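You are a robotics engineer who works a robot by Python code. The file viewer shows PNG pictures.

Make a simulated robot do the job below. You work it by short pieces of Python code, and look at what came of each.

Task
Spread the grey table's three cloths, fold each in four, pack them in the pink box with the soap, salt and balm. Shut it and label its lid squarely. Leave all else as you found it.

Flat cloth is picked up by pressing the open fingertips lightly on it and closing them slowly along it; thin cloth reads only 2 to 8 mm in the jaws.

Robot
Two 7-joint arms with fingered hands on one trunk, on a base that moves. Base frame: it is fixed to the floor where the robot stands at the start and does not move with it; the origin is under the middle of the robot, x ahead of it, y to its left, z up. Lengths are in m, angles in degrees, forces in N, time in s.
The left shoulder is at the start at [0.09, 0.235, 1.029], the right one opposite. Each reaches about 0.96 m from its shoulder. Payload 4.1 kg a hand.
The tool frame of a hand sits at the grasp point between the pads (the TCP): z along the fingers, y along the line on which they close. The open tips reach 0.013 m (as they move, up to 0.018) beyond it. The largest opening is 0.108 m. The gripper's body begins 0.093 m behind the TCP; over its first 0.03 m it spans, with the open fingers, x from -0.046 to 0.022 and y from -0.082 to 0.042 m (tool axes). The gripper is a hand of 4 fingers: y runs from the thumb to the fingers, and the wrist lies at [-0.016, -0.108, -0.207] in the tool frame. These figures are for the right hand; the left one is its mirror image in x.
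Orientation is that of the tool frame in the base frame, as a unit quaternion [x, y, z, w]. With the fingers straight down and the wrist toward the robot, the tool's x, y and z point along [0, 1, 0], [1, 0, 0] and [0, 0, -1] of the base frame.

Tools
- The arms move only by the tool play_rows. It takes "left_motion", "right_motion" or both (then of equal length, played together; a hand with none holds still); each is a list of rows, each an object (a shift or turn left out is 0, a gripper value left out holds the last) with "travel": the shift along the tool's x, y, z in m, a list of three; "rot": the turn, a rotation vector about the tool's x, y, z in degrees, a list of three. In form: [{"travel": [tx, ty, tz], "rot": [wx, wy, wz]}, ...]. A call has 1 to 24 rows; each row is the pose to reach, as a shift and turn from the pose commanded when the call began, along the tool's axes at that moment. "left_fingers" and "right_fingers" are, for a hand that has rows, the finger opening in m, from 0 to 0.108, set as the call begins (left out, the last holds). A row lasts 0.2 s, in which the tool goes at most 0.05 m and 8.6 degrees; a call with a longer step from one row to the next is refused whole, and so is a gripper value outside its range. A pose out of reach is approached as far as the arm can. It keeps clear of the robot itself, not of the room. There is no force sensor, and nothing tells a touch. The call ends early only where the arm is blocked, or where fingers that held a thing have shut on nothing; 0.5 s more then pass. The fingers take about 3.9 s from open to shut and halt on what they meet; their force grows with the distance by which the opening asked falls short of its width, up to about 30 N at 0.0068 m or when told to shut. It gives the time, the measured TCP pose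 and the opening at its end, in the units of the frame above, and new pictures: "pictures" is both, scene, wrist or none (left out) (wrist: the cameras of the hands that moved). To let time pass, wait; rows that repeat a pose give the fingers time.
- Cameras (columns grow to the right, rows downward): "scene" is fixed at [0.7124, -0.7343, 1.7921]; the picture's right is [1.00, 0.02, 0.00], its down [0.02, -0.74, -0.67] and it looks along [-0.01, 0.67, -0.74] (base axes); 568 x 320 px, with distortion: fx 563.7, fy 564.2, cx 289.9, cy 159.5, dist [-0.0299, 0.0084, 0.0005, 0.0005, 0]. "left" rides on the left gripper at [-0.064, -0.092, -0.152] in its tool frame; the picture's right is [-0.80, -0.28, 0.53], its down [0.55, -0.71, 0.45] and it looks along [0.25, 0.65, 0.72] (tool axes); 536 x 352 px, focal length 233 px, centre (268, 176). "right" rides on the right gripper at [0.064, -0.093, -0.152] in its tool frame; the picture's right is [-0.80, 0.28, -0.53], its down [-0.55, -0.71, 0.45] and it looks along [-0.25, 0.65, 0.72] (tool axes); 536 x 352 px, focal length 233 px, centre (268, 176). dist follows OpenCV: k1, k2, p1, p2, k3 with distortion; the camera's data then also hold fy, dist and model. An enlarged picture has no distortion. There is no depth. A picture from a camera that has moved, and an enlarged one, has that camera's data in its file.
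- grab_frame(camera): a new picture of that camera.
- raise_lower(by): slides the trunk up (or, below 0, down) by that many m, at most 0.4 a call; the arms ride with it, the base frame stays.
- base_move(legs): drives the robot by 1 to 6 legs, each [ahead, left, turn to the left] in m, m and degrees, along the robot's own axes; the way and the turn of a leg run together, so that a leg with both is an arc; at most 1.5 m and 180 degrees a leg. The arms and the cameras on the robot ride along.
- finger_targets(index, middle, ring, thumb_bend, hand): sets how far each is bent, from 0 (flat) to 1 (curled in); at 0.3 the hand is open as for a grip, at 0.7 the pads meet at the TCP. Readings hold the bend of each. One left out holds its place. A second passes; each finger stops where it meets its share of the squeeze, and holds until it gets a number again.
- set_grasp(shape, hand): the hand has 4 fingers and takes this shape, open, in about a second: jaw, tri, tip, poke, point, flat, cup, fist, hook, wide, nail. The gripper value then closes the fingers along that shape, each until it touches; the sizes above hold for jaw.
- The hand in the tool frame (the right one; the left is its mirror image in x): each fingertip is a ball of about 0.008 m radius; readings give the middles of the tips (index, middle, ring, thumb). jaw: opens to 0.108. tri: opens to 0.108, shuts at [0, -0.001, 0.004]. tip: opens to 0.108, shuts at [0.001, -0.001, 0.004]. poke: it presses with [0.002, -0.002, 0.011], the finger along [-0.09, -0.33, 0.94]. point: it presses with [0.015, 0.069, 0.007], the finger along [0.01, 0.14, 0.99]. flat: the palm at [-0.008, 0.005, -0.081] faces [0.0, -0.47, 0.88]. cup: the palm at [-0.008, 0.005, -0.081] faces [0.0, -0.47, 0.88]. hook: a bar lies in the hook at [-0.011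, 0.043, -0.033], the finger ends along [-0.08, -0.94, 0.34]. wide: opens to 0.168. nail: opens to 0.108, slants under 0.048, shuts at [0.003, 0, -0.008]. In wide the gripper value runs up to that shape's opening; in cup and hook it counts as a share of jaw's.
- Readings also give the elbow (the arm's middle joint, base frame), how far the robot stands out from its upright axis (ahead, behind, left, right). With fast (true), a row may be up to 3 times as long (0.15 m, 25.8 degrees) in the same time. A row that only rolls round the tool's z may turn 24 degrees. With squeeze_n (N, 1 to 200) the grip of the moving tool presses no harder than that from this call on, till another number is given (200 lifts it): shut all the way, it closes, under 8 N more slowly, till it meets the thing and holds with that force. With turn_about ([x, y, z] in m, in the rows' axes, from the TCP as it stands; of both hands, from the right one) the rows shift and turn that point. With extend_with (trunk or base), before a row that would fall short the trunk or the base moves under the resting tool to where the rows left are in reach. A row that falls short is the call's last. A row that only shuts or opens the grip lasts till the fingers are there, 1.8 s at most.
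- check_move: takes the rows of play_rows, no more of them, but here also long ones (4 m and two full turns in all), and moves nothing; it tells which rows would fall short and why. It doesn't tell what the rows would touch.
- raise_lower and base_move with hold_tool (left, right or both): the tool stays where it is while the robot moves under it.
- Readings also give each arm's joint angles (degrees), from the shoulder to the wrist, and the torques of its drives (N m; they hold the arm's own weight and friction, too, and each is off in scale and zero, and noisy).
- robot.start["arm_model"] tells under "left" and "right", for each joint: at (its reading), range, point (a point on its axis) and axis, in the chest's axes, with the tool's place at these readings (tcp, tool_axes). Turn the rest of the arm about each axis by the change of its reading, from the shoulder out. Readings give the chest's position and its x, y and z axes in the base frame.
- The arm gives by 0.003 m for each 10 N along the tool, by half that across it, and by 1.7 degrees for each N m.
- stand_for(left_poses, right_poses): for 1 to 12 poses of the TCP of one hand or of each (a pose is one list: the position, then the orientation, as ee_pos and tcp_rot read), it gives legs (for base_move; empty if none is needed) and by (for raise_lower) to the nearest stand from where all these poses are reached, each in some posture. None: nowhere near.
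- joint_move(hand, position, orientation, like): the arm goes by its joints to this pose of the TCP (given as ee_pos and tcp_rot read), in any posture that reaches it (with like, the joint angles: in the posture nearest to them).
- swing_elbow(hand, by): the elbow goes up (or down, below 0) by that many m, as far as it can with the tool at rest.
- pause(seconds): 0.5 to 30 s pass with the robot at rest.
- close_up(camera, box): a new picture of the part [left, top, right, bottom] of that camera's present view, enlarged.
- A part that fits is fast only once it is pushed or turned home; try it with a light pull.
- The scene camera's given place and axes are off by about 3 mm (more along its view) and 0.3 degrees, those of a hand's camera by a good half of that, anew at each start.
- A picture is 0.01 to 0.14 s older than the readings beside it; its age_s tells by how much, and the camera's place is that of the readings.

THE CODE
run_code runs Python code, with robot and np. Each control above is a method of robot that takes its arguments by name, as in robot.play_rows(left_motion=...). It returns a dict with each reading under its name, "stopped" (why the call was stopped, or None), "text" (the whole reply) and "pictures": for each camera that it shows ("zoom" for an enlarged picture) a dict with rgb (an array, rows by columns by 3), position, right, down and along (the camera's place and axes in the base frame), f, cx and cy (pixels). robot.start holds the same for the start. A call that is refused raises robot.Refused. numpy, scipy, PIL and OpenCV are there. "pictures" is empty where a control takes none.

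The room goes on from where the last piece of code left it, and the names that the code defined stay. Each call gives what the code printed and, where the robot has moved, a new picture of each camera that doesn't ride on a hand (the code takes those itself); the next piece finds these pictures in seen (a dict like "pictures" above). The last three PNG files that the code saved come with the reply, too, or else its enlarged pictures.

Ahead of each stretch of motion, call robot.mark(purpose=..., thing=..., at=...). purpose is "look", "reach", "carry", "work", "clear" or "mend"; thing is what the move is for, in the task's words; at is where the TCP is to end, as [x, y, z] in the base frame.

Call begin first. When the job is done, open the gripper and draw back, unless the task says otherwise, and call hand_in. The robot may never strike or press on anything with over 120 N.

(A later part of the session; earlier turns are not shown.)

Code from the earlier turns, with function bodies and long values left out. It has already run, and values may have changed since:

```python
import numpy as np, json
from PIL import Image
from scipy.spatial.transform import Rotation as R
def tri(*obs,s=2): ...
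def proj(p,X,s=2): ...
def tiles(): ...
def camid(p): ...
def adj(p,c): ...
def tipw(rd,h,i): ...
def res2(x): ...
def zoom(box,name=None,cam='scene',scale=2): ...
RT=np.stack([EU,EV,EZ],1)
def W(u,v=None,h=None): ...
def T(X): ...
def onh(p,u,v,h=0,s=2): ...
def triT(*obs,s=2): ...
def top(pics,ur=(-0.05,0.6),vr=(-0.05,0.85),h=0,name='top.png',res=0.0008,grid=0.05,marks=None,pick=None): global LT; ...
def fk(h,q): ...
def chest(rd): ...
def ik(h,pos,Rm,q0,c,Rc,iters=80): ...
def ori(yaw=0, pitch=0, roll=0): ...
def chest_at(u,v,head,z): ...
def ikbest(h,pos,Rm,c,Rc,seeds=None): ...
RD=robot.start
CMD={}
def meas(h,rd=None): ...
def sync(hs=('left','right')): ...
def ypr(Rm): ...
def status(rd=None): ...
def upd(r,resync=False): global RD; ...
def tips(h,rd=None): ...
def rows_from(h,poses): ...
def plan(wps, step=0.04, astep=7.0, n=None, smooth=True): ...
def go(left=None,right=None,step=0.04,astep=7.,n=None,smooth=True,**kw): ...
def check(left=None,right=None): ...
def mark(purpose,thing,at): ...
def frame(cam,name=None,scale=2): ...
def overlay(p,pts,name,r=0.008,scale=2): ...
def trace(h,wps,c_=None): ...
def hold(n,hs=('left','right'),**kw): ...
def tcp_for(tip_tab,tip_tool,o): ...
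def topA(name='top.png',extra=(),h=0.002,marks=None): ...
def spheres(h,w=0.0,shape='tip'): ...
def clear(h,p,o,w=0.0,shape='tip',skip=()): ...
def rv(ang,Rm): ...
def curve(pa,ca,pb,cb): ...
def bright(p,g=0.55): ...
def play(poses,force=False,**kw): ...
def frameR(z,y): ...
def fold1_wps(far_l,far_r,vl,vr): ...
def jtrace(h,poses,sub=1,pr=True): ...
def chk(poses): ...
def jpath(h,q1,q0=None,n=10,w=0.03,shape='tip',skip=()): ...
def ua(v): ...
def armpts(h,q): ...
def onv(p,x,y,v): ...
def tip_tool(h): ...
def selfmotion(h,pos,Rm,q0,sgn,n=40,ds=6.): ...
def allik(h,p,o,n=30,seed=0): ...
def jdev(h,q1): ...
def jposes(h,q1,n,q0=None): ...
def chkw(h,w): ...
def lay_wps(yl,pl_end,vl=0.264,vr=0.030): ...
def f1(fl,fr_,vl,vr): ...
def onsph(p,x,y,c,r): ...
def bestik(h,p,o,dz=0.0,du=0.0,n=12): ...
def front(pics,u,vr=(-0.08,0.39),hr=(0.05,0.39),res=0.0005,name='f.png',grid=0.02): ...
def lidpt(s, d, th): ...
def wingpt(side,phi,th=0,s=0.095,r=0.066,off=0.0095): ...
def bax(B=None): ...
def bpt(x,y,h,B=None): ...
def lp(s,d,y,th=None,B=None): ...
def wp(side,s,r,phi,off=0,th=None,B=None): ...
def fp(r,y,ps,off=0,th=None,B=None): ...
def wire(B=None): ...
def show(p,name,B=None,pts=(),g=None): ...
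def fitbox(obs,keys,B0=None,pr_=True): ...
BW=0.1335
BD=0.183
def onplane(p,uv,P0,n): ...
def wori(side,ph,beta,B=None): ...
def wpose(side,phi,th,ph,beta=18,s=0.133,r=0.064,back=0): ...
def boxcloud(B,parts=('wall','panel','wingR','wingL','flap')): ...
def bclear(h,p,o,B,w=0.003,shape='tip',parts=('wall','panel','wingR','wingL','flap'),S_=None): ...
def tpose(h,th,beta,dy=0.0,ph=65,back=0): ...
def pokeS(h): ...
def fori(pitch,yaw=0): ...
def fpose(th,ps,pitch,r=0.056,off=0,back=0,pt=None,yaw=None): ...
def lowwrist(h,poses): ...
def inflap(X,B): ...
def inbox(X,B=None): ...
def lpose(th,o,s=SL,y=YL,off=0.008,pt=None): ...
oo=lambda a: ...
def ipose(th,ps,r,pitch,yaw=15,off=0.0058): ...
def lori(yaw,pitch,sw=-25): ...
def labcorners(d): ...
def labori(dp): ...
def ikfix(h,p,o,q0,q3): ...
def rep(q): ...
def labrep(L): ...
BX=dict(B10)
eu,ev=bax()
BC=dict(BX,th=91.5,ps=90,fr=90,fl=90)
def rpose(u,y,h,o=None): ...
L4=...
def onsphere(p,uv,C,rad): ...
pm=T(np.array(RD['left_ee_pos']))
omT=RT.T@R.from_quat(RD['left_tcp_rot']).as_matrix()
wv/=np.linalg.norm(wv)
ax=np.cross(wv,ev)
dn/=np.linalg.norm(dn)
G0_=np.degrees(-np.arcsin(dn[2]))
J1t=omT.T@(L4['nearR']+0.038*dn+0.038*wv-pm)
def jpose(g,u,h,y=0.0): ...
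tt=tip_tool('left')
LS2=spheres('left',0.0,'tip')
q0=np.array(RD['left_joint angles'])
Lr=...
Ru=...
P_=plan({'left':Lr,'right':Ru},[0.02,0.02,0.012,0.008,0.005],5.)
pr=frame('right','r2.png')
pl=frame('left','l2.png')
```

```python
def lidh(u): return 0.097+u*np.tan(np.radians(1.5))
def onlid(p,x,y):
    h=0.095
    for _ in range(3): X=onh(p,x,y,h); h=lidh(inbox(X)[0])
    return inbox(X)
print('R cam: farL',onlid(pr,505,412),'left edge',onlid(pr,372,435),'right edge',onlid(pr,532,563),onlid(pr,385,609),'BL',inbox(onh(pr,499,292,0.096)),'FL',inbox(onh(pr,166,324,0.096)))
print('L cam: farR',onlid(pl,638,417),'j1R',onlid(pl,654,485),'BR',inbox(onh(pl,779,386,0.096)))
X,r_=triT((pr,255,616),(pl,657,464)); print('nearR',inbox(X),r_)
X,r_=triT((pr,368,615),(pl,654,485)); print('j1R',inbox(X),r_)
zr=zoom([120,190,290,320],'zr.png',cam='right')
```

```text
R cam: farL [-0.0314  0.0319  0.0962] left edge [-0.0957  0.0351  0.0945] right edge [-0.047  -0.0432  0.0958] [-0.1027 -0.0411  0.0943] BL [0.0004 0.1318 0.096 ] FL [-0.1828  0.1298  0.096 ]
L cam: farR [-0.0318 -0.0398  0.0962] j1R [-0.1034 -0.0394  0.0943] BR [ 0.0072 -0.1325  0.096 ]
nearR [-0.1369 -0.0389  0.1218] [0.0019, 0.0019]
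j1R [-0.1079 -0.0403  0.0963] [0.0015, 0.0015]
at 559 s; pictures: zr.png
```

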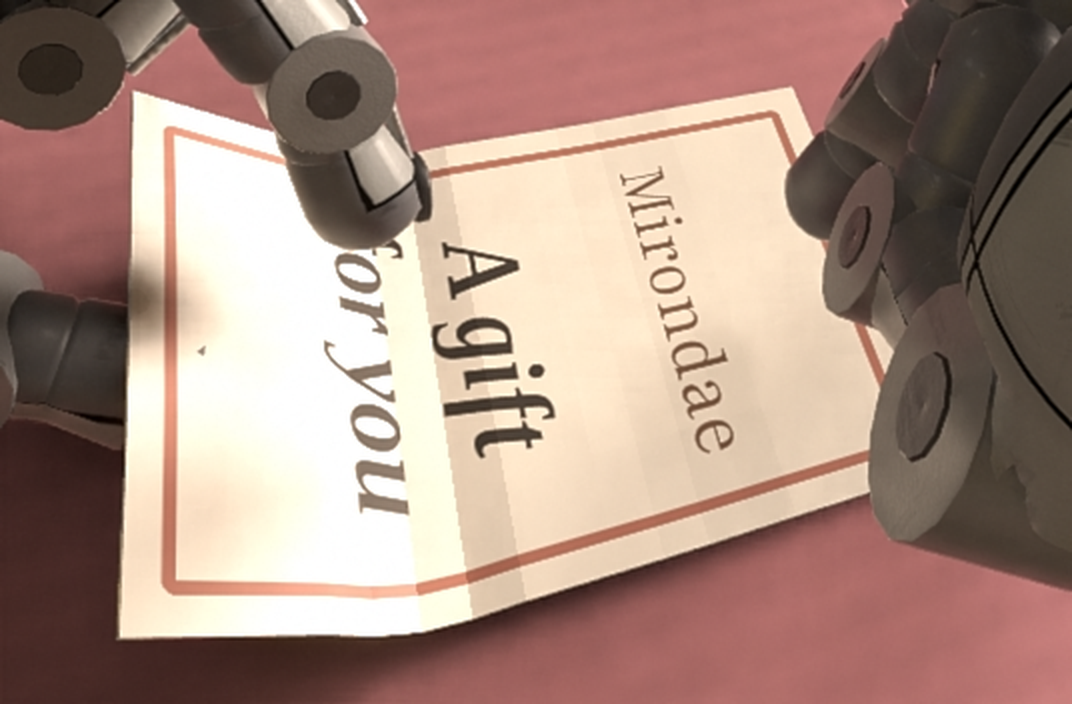

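```python
mark('work','label',bpt(-0.086,-0.003,0.1))
lf_=jpose(39.5,-0.108,0.0958)
r=go(left=[lf_,lf_],right=[rpose(-0.05,-0.003,0.108),rpose(-0.05,-0.003,0.0995)],step=[0.009,0.004]); status(); print(inbox(tips('right')[0]))
pr=frame('right'); zr=zoom([100,170,300,330],'zr1.png',cam='right')
r=go(right=[rpose(-0.056,-0.003,0.111),rpose(-0.08,-0.004,0.111),rpose(-0.086,-0.004,0.106),rpose(-0.086,-0.004,0.099)],step=[0.01,0.014,0.008,0.004]); status(); print(inbox(tips('right')[0]))
pr=frame('right','r2.png'); pl=frame('left','l2.png')
```

```text
t 560.4 stopped None
  left T [0.2929 0.1797 0.1223] ypr [ 15.3  33.1 -37.7] err [-0.0004 -0.0006  0.0007] w 0.0169 tip q [25.7, 24.4, -42.4, 102.9, 156.8, 44.9, -89.6]
  right T [0.367  0.1619 0.1052] ypr [45.1  8.2 25.3] err [-0.0003  0.0002  0.0042] w 0.0 poke q [52.9, 24.7, -45.4, 63.4, 87.6, -50.0, -13.9]
[-0.0499 -0.0014  0.1033]
t 562.1 stopped None
  left T [0.2929 0.1795 0.1224] ypr [ 15.2  33.1 -37.6] err [-0.0005 -0.0008  0.0008] w 0.0182 tip q [25.7, 24.4, -42.4, 102.9, 156.8, 45.0, -89.6]
  right T [0.3305 0.1646 0.1034] ypr [45.   8.1 25.2] err [-0.001  -0.0005  0.0029] w 0.0 poke q [48.2, 28.4, -47.1, 75.8, 81.8, -48.0, -5.0]
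[-0.0855 -0.0046  0.1018]
at 562 s; pictures: scene, zr1.png, r2.png, l2.png
```

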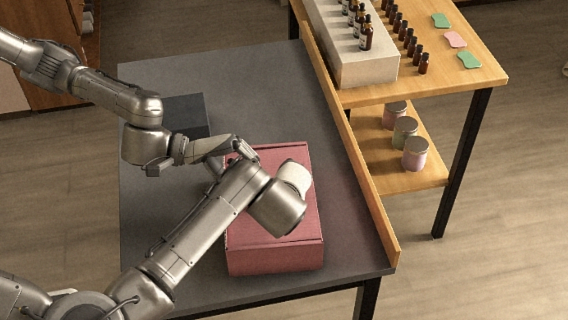

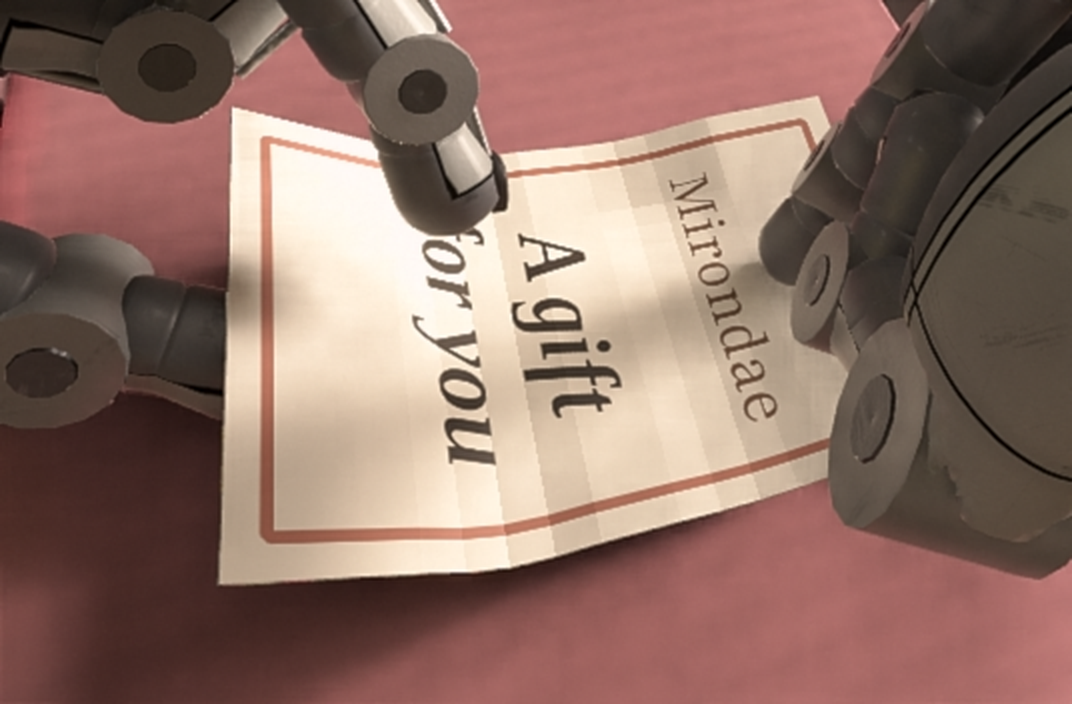

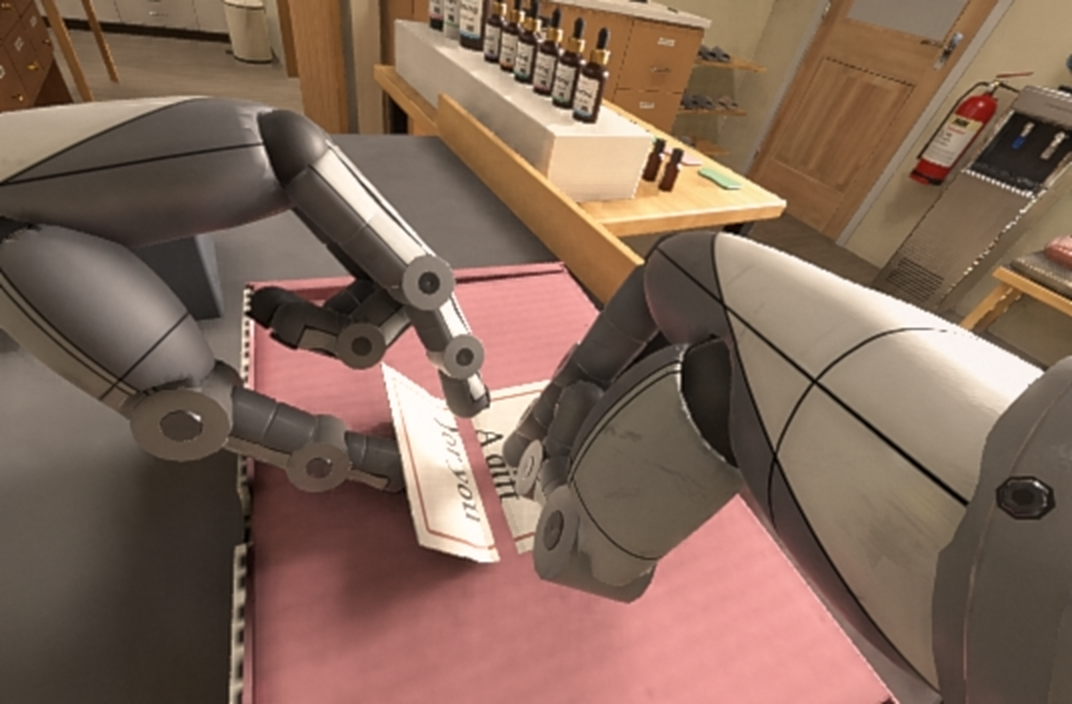

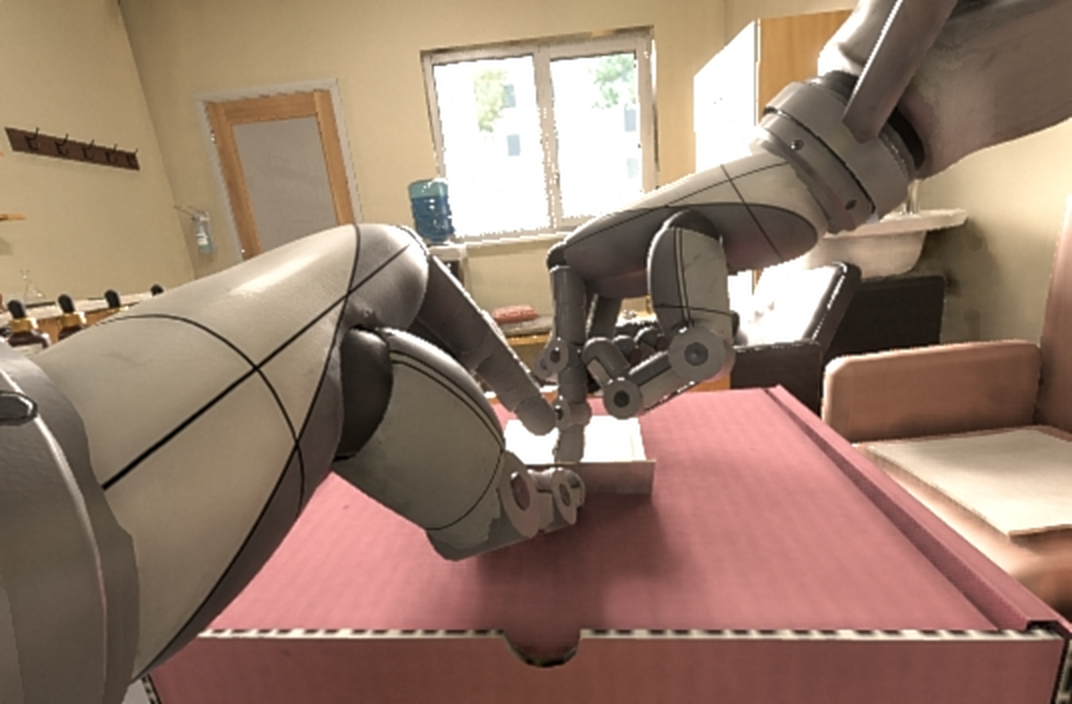

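```python
zr0=zoom([160,160,300,300],'zr0.png',cam='right')
mark('clear','label',lf_[0]-0.05*eu)
r=go(left=[(lf_[0]-0.007*eu+np.array([0,0,-0.002]),lf_[1])],step=0.0025); status(); print(tip_tool('left')[3],inbox(tips('right')[0]))
zr=zoom([160,160,300,300],'zr1.png',cam='right'); pl=frame('left','l2.png')
```

```text
t 563.2 stopped None
  left T [0.286  0.1804 0.1202] ypr [ 15.2  33.1 -37.6] err [-0.0004 -0.0007  0.0006] w 0.012 tip q [24.9, 24.6, -42.6, 103.9, 156.2, 45.2, -89.5]
  right T [0.3306 0.1644 0.1039] ypr [45.   8.2 25.1] err [-0.0009 -0.0006  0.0034] w 0.0 poke q [48.2, 28.4, -47.1, 75.8, 81.9, -48.1, -5.0]
[ 0.0007 -0.0163  0.0034] [-0.0849 -0.0043  0.102 ]
at 563 s; pictures: scene, zr0.png, zr1.png, l2.png
```

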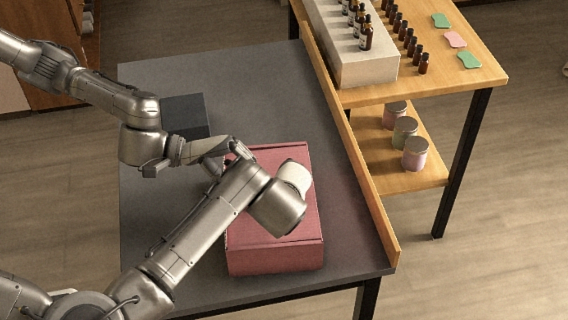

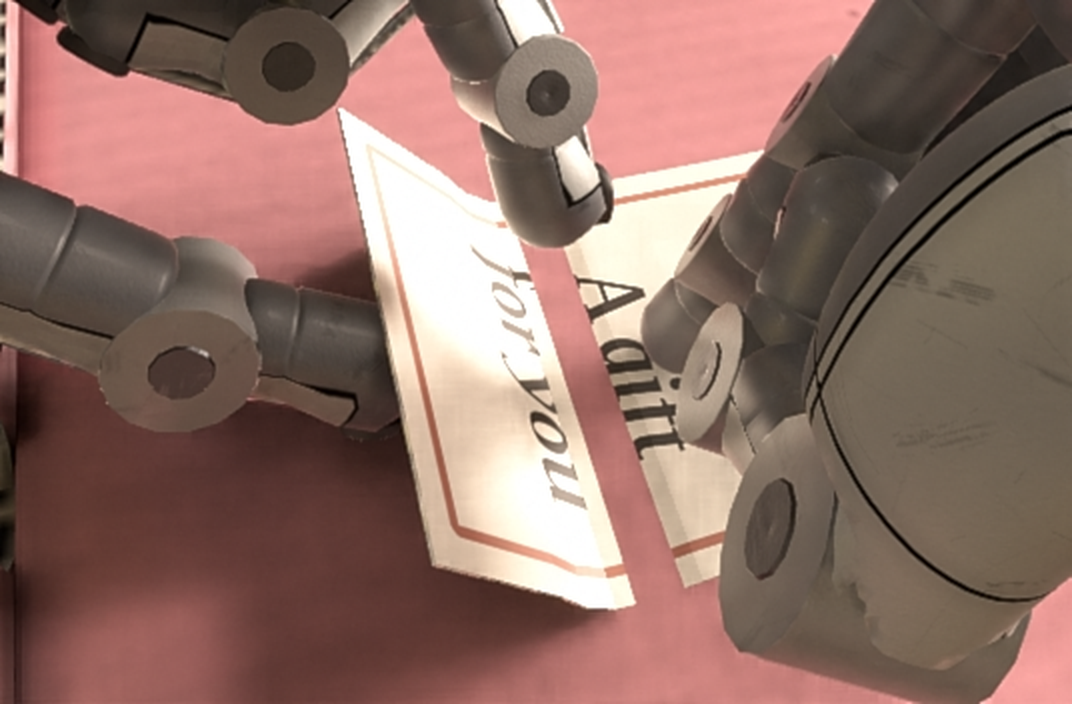

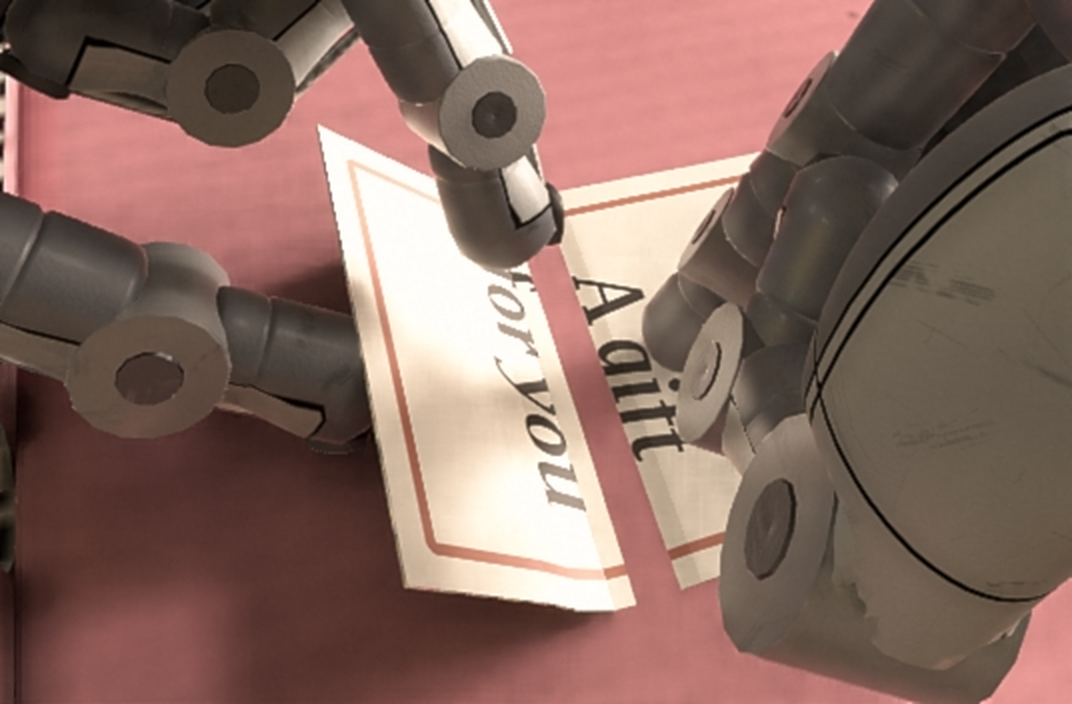

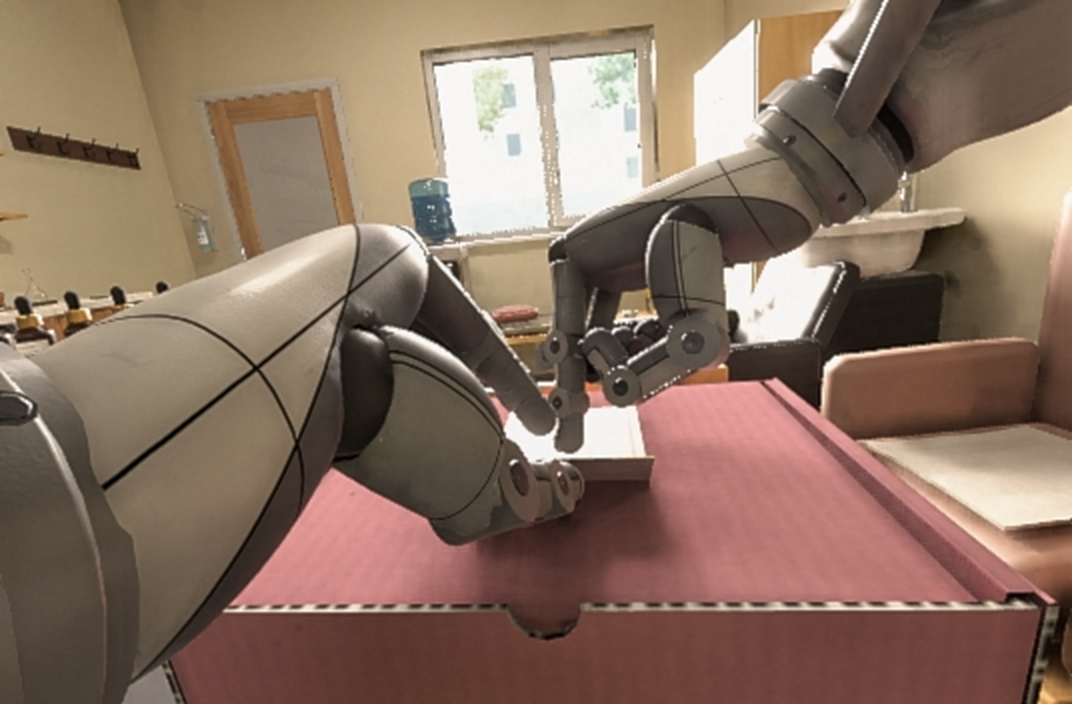

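```python
r=go(left=[(lf_[0]-0.02*eu+np.array([0,0,-0.002]),lf_[1])],step=0.003); status(); print(tip_tool('left')[3],inbox(tips('left')[3]),inbox(tips('right')[0]))
zr=zoom([140,160,300,310],'zr1.png',cam='right'); pl=frame('left','l2.png')
```

```text
t 564.4 stopped None
  left T [0.2728 0.1821 0.1198] ypr [ 15.2  33.1 -37.6] err [-0.0007 -0.0006  0.0002] w 0.012 tip q [23.5, 25.1, -42.9, 106.2, 155.6, 46.2, -89.6]
  right T [0.3306 0.1644 0.1039] ypr [45.   8.1 25.2] err [-0.0009 -0.0006  0.0034] w 0.0 poke q [48.2, 28.4, -47.1, 75.8, 81.9, -48.1, -5.0]
[ 0.0007 -0.0163  0.0034] [-0.1533 -0.0017  0.1083] [-0.0849 -0.0043  0.102 ]
at 564 s; pictures: scene, zr1.png, l2.png
```

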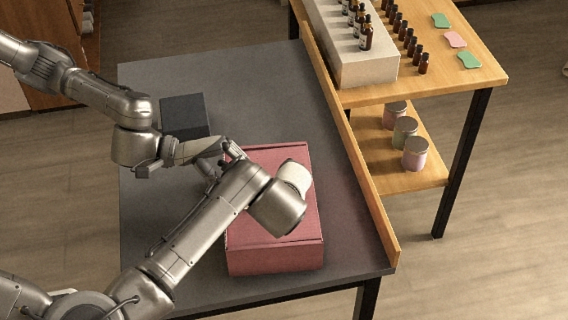

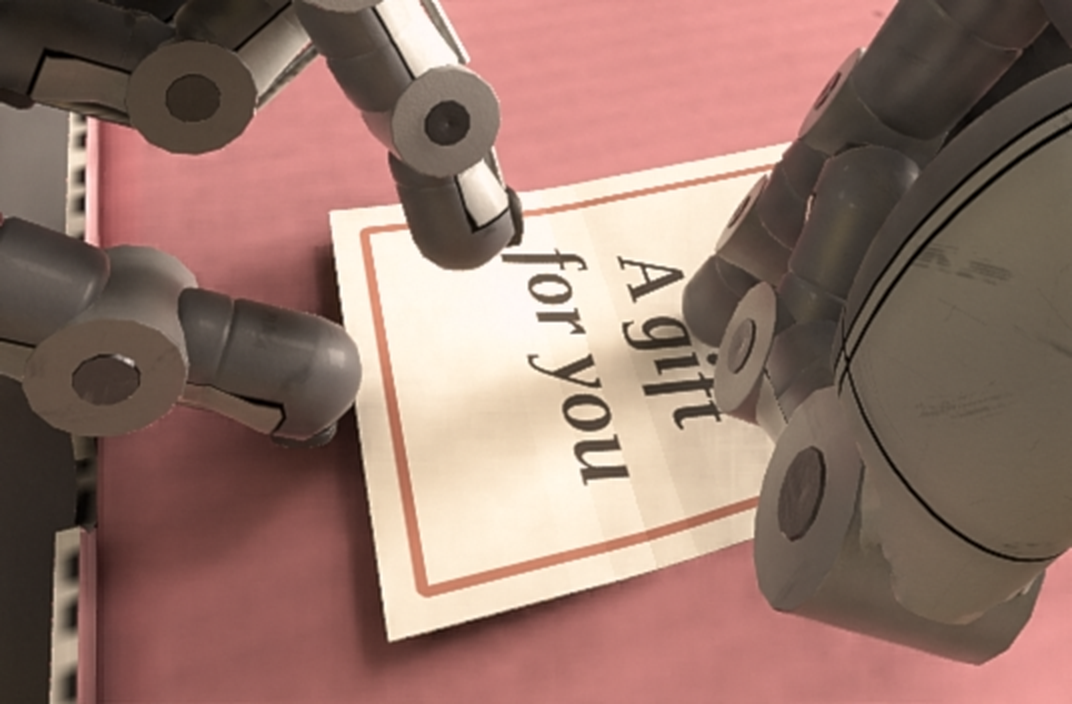

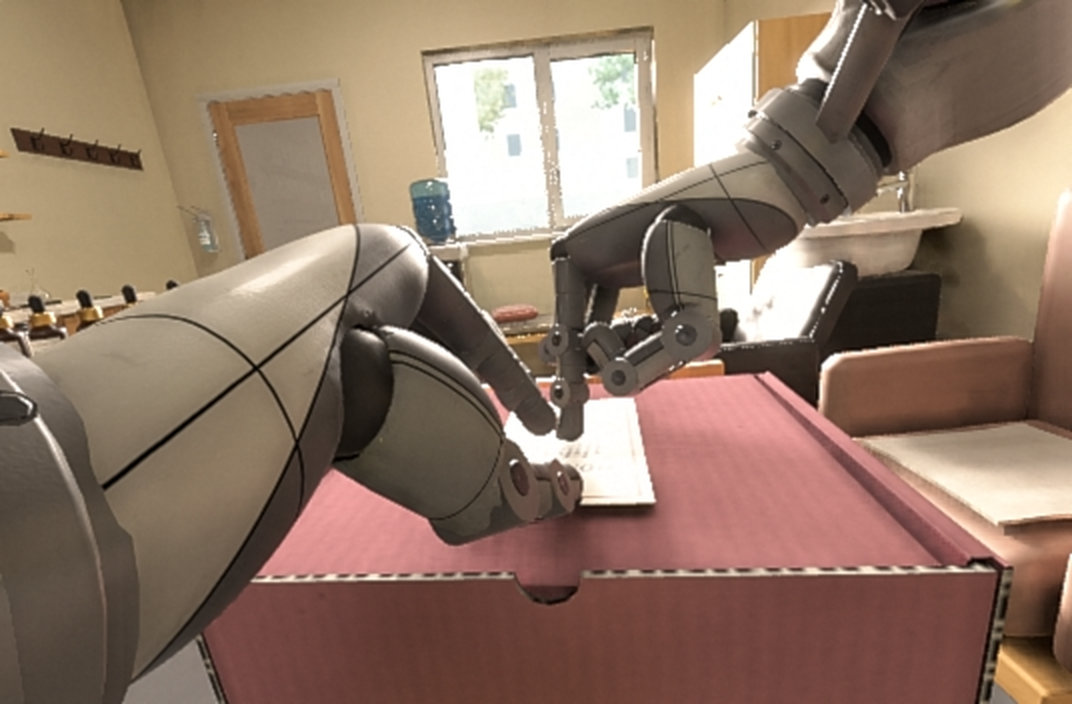

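```python
pL=T(CMD['left'][0])
Lx=[(pL-0.03*eu+np.array([0,0.005,0.02]),labori(12)),(np.array([0.19,0.27,0.2]),ori(-25,42,-10))]
rc=(T(CMD['right'][0]),CMD['right'][1])
print(chk(plan({'left':Lx},[0.02,0.035])))
mark('clear','label',Lx[-1][0])
r=go(left=Lx,step=[0.02,0.035],lf=0.06)
mark('work','label',bpt(-0.135,-0.002,0.1))
r=go(right=[rpose(-0.11,-0.002,0.0988),rpose(-0.128,-0.001,0.0975),rpose(-0.136,-0.001,0.0972)],step=0.008); status(); print(inbox(tips('right')[0]))
pl=frame('left','l2.png'); pr=frame('right','r2.png')
```

```text
every row is in reach
t 568.1 stopped None
  left T [0.1897 0.2701 0.2007] ypr [-24.8  42.3 -10.3] err [-0.0003  0.0001  0.0007] w 0.0585 tip q [38.9, 59.8, -61.5, 129.5, 163.0, 40.9, -90.0]
  right T [0.2824 0.1736 0.102 ] ypr [45.   8.2 25. ] err [ 0.0002 -0.0004  0.0033] w 0.0 poke q [43.5, 31.9, -49.9, 88.4, 74.0, -45.6, 5.4]
[-0.1347 -0.001   0.1004]
at 568 s; pictures: scene, l2.png, r2.png
```

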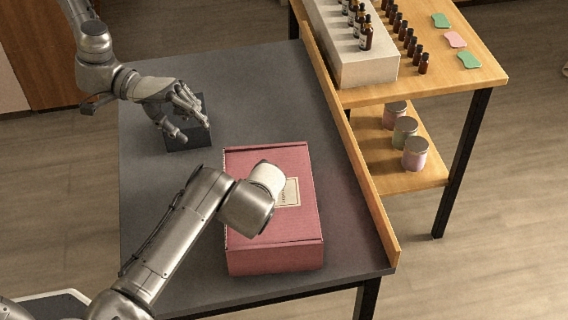

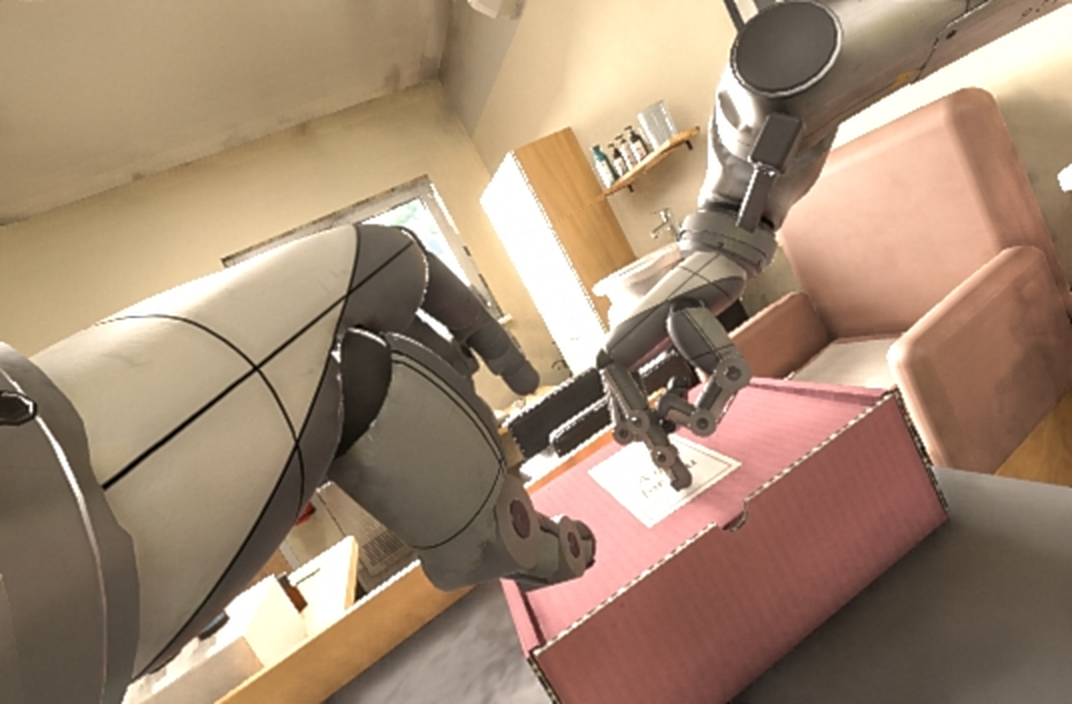

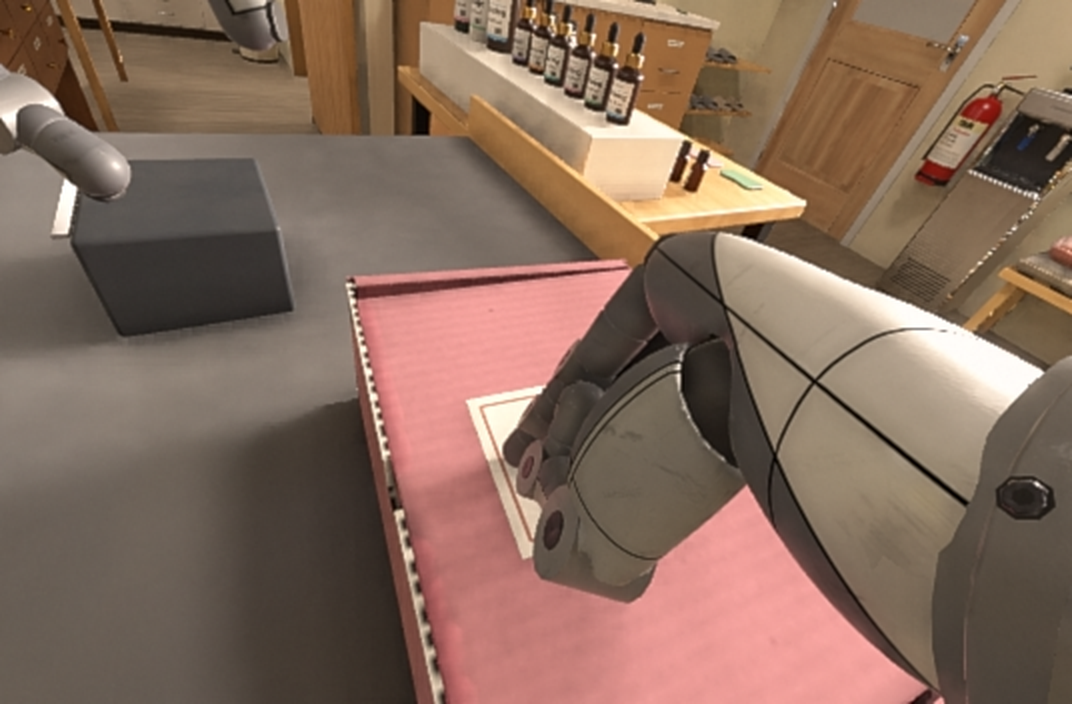

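```python
def lidh(u): return 0.0978+u*0.036
zl=zoom([240,170,490,360],'zl.png',cam='left'); zd=zoom([200,125,350,290],'zd.png')
print('R cam nearL',onlid(pr,467,400),'nearR',onlid(pr,524,559),'FL',inbox(onh(pr,346,279,0.096)),'BL',inbox(onh(pr,627,259,0.096)))
print('L cam nearL',onlid(pl,649,526),'nearR',onlid(pl,741,464),'farL',onlid(pl,587,471),'FL',inbox(onh(pl,527,654,0.096)),'FR',inbox(onh(pl,896,389,0.096)))
```

```text
Traceback (most recent call last):
  File "code277", line 2, in <module>
    zl=zoom([240,170,490,360],'zl.png',cam='left'); zd=zoom([200,125,350,290],'zd.png')
  File "code10", line 11, in zoom
    z=robot.close_up(camera=cam,box=box)['pictures']['zoom']
      ~~~~~~~~~~~~~~^^^^^^^^^^^^^^^^^^^^
Refused: 360 is not a number from 0 to 352
at 568 s; pictures: none, as the robot has not moved
```

```python
zl=zoom([240,170,490,350],'zl.png',cam='left'); zd=zoom([200,125,350,290],'zd.png')
print('R cam nearL',onlid(pr,467,400),'nearR',onlid(pr,524,559),'FL',inbox(onh(pr,346,279,0.096)),'BL',inbox(onh(pr,627,259,0.096)))
print('L cam nearL',onlid(pl,649,526),'nearR',onlid(pl,741,464),'farL',onlid(pl,587,471),'FL',inbox(onh(pl,527,654,0.096)),'FR',inbox(onh(pl,896,389,0.096)))
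```

```text
R cam nearL [-0.1457  0.034   0.0926] nearR [-0.1474 -0.0409  0.0925] FL [-0.1856  0.1299  0.096 ] BL [0.0001 0.1319 0.096 ]
L cam nearL [-0.1445  0.0376  0.0926] nearR [-0.1463 -0.0369  0.0925] farL [-0.027   0.0356  0.0968] FL [-0.182   0.1353  0.096 ] FR [-0.1815 -0.1358  0.096 ]
at 568 s; pictures: zl.png, zd.png
```

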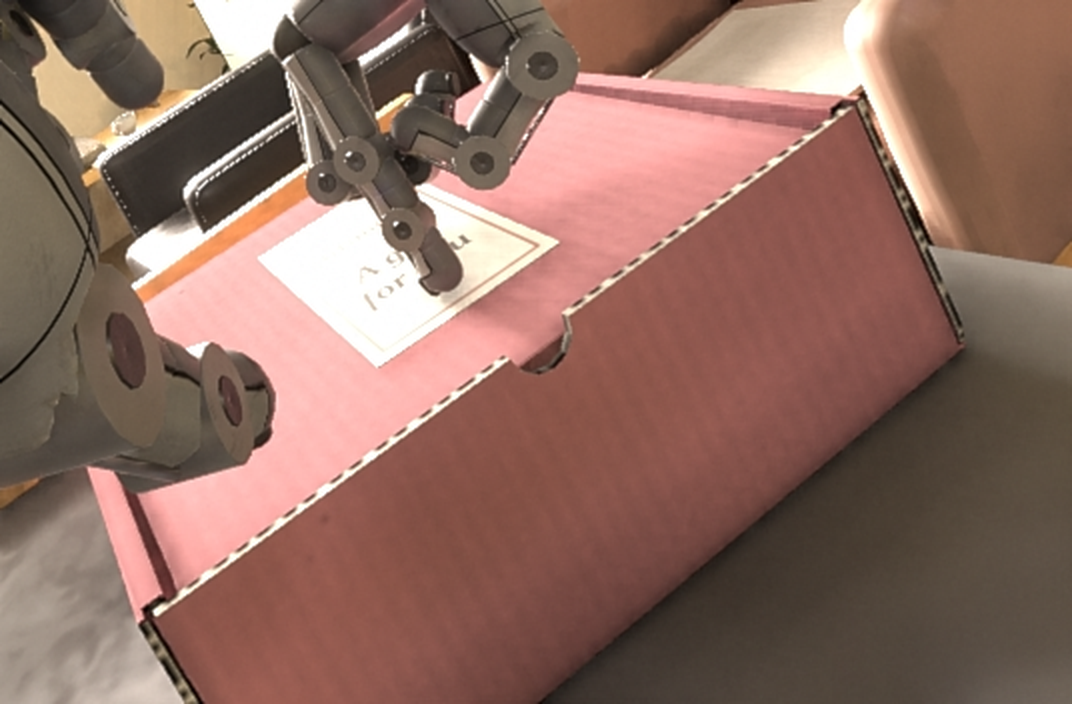

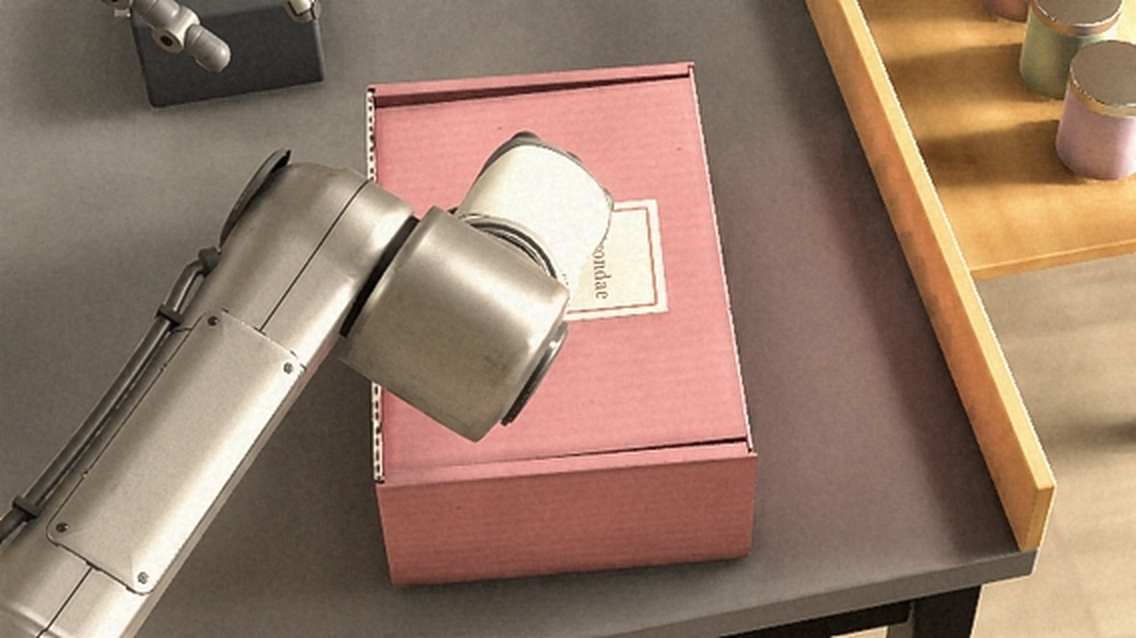

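```python
def ph(u): return 0.1004+(u+0.135)*0.034-0.003
pts=[(-0.135,0.025),(-0.09,0.026),(-0.044,0.025),(-0.043,-0.002),(-0.044,-0.028),(-0.09,-0.029),(-0.135,-0.028)]
Wp=[rpose(u,y,ph(u)) for u,y in pts]
mark('work','label',Wp[-1][0])
r=go(right=Wp,step=0.016); status()
Rx=[rpose(-0.137,-0.032,0.125),(np.array([0.2,0.0,0.22]),ori(30,30,12))]
mark('clear','label',Rx[-1][0])
r=go(right=Rx,step=[0.014,0.04]); status()
pl=frame('left','l2.png'); pr=frame('right','r2.png'); zd=zoom([200,125,350,290],'zd.png')
```

```text
t 571.9 stopped None
  left T [0.1897 0.27   0.2008] ypr [-24.8  42.3 -10.3] err [-0.0003 -0.      0.0008] w 0.0585 tip q [38.9, 59.8, -61.5, 129.6, 163.0, 40.9, -90.1]
  right T [0.2799 0.1468 0.1012] ypr [44.9  8.1 25. ] err [-0.0001 -0.0002  0.0023] w 0.0 poke q [42.1, 34.5, -48.5, 89.6, 76.4, -46.2, 2.9]
t 574.9 stopped None
  left T [0.1902 0.2694 0.2004] ypr [-24.9  42.2 -10.2] err [ 0.0002 -0.0006  0.0004] w 0.0585 tip q [39.0, 59.8, -61.5, 129.4, 163.0, 40.8, -90.0]
  right T [ 0.1985 -0.0017  0.2205] ypr [29.8 30.  12.2] err [-0.0015 -0.0017  0.0005] w 0.0 poke q [10.0, 51.0, -27.7, 128.7, 35.3, -36.1, 27.8]
at 575 s; pictures: scene, l2.png, r2.png, zd.png
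```

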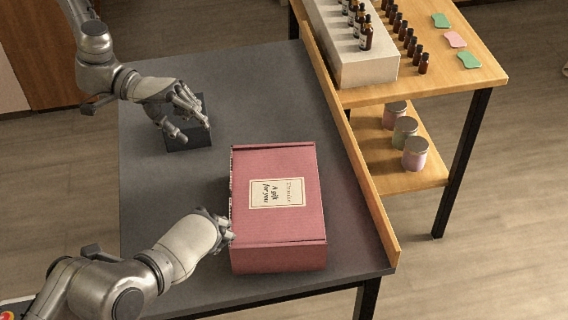

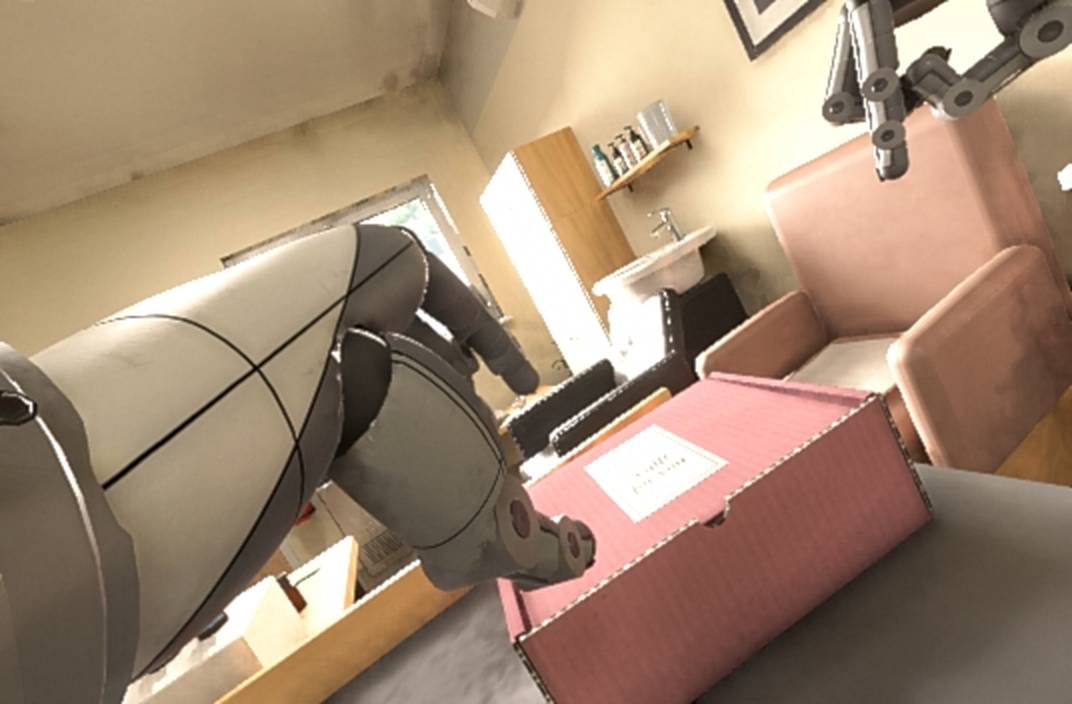

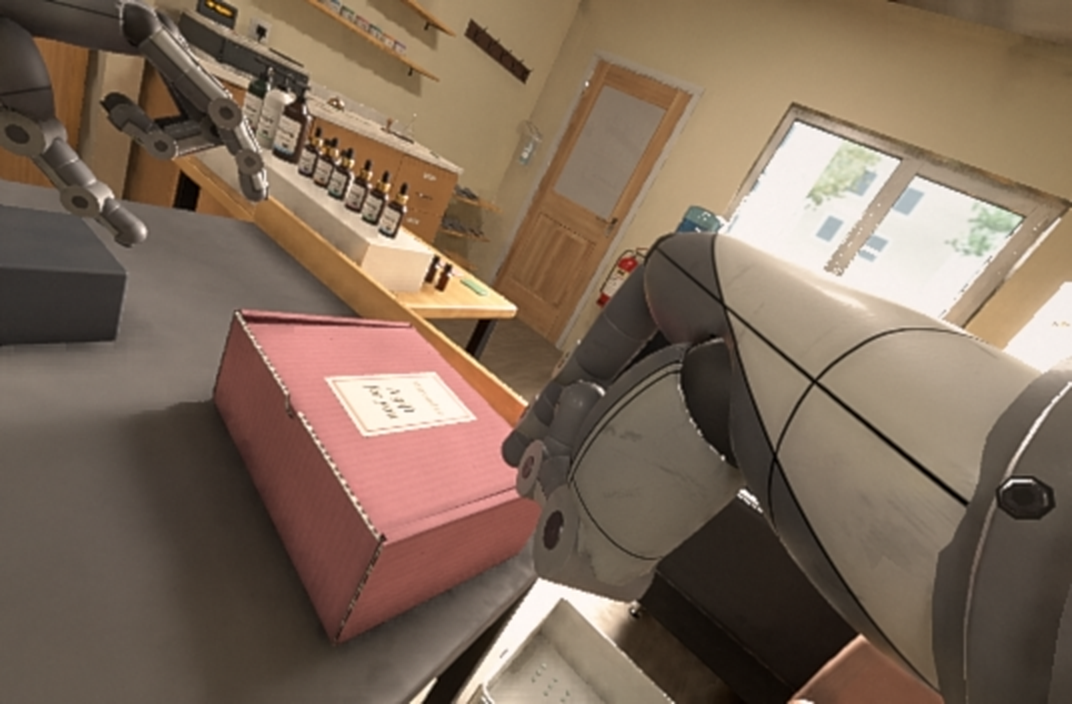

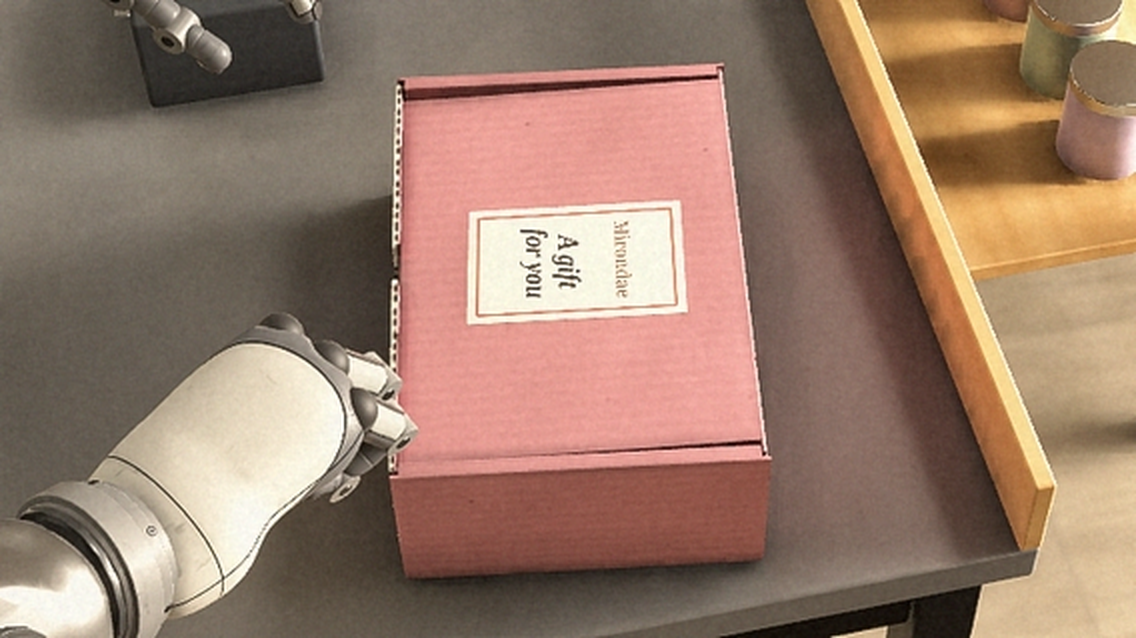

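```python
obs=[(zd,lambda B:bpt(-BD,BW,0.096,B),(397,80)),(zd,lambda B:bpt(0,BW,0.096,B),(724,64)),(zd,lambda B:bpt(0,-BW,0.096,B),(772,457)),(zd,lambda B:bpt(-BD,-BW,0.096,B),(390,479)),(zd,lambda B:bpt(-BD,-BW,0,B),(407,578)),(zd,lambda B:bpt(0,-BW,0,B),(764,558))]
BX=fitbox(obs,['c','yaw'],BX); eu,ev=bax()
C={n:onlid(zd,*uv) for n,uv in dict(nearL=(470,211),nearR=(467,325),farL=(680,200),farR=(688,312)).items()}; print(C)
d=(C['farL']+C['farR']-C['nearL']-C['nearR']); print('label yaw vs box',np.degrees(np.arctan2(d[1],d[0])),'centre',np.mean(list(C.values()),0))
print('box centre',bpt(-0.092,0,0).round(3),'start (0.355,0.156)')
s_=frame('scene'); s0=robot.start['pictures']['scene']
im=Image.new('RGB',(1136,320)); im.paste(Image.fromarray(s0['rgb']),(0,0)); im.paste(Image.fromarray(s_['rgb']),(568,0)); im.resize((1704,480),Image.LANCZOS).save('cmp.png')
zr=zoom([100,140,270,290],'zr.png',cam='right')
```

```text
{'c': array([0.4253, 0.1576]), 'yaw': np.float64(-8.8031), 'th': np.float64(91.5), 'fr': np.int64(90), 'fl': np.int64(90), 'ps': np.int64(90)}
[[1.3, -0.1], [-2.0, 0.1], [-1.5, -0.4], [1.9, -1.0], [1.5, 0.9], [-1.3, 0.9]]
{'nearL': array([-0.1442,  0.0362,  0.0926]), 'nearR': array([-0.1467, -0.0407,  0.0925]), 'farL': array([-0.0308,  0.033 ,  0.0967]), 'farR': array([-0.0325, -0.043 ,  0.0966])}
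label yaw vs box -1.3842946776858234 centre [-0.0885 -0.0036  0.0946]
box centre [0.334 0.172 0.   ] start (0.355,0.156)
at 575 s; pictures: cmp.png, zr.png
```

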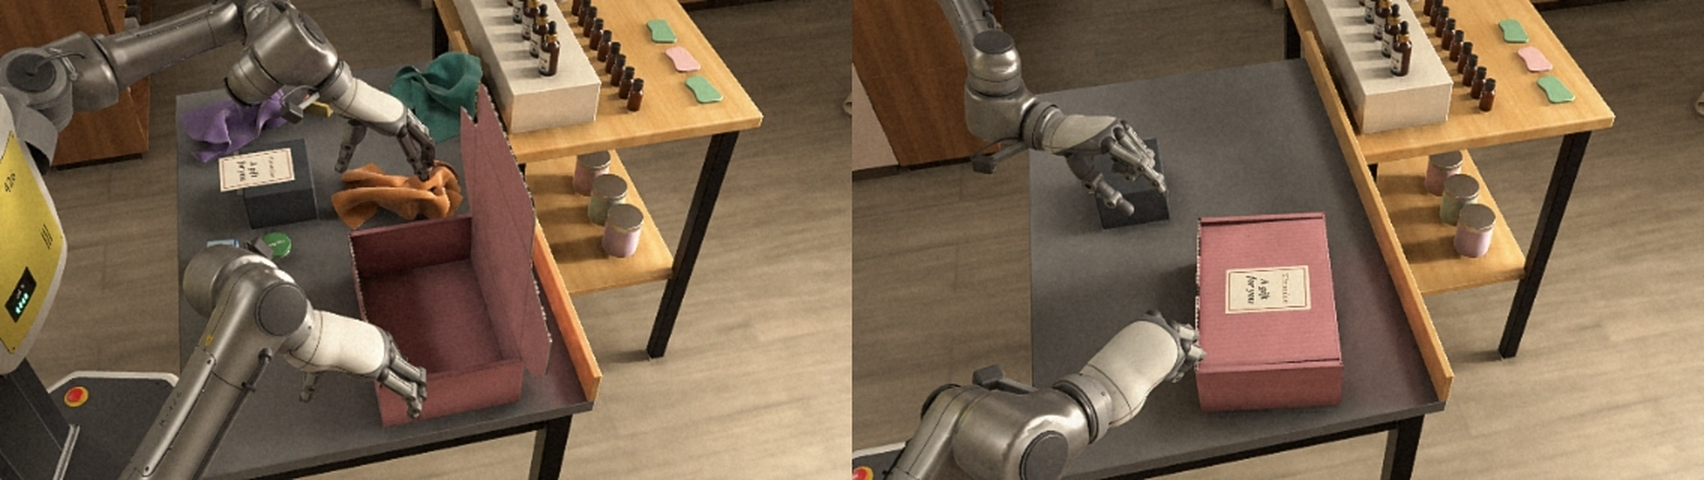

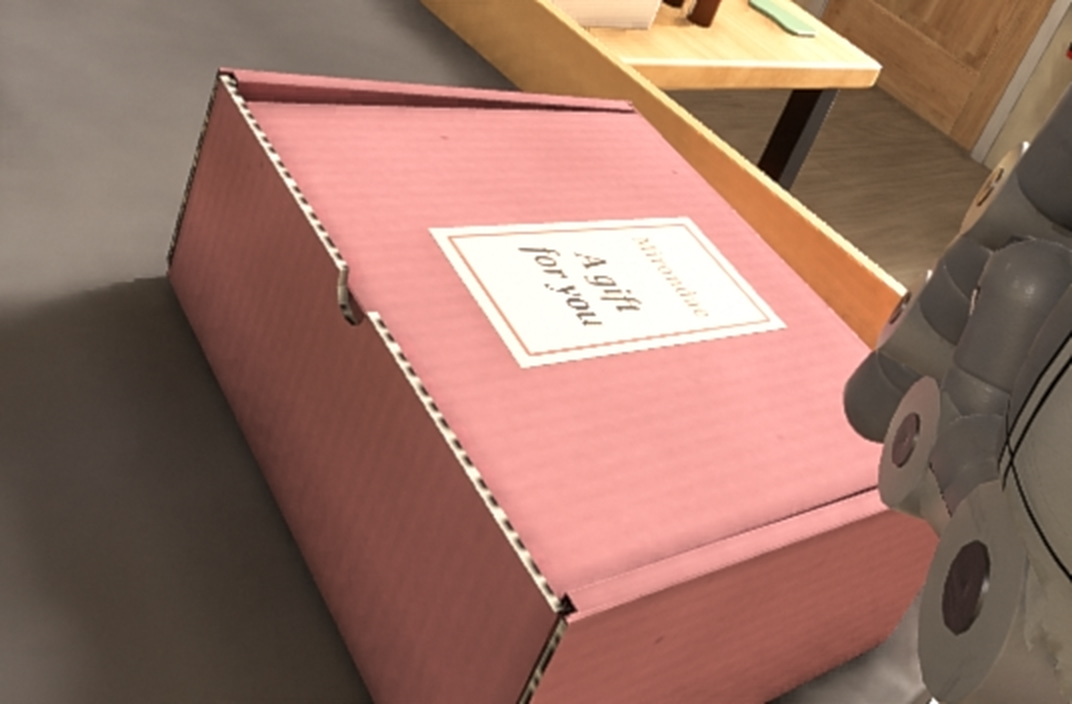

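```python
mark('clear','pink box',T(CMD['right'][0]))
upd(robot.set_grasp(shape='jaw',hand='right')); status()
zd=zoom([120,60,400,300],'zd.png')
```

```text
t 575.8 stopped None
  left T [0.19   0.2694 0.2006] ypr [-24.9  42.2 -10.2] err [-0.     -0.0006  0.0006] w 0.0585 tip q [39.0, 59.8, -61.5, 129.4, 163.0, 40.8, -90.0]
  right T [ 0.1984 -0.0016  0.2205] ypr [29.8 30.  12.2] err [-0.0016 -0.0016  0.0005] w 0.1048 jaw q [10.0, 51.1, -27.7, 128.7, 35.3, -36.1, 27.8]
at 576 s; pictures: scene, zd.png
```

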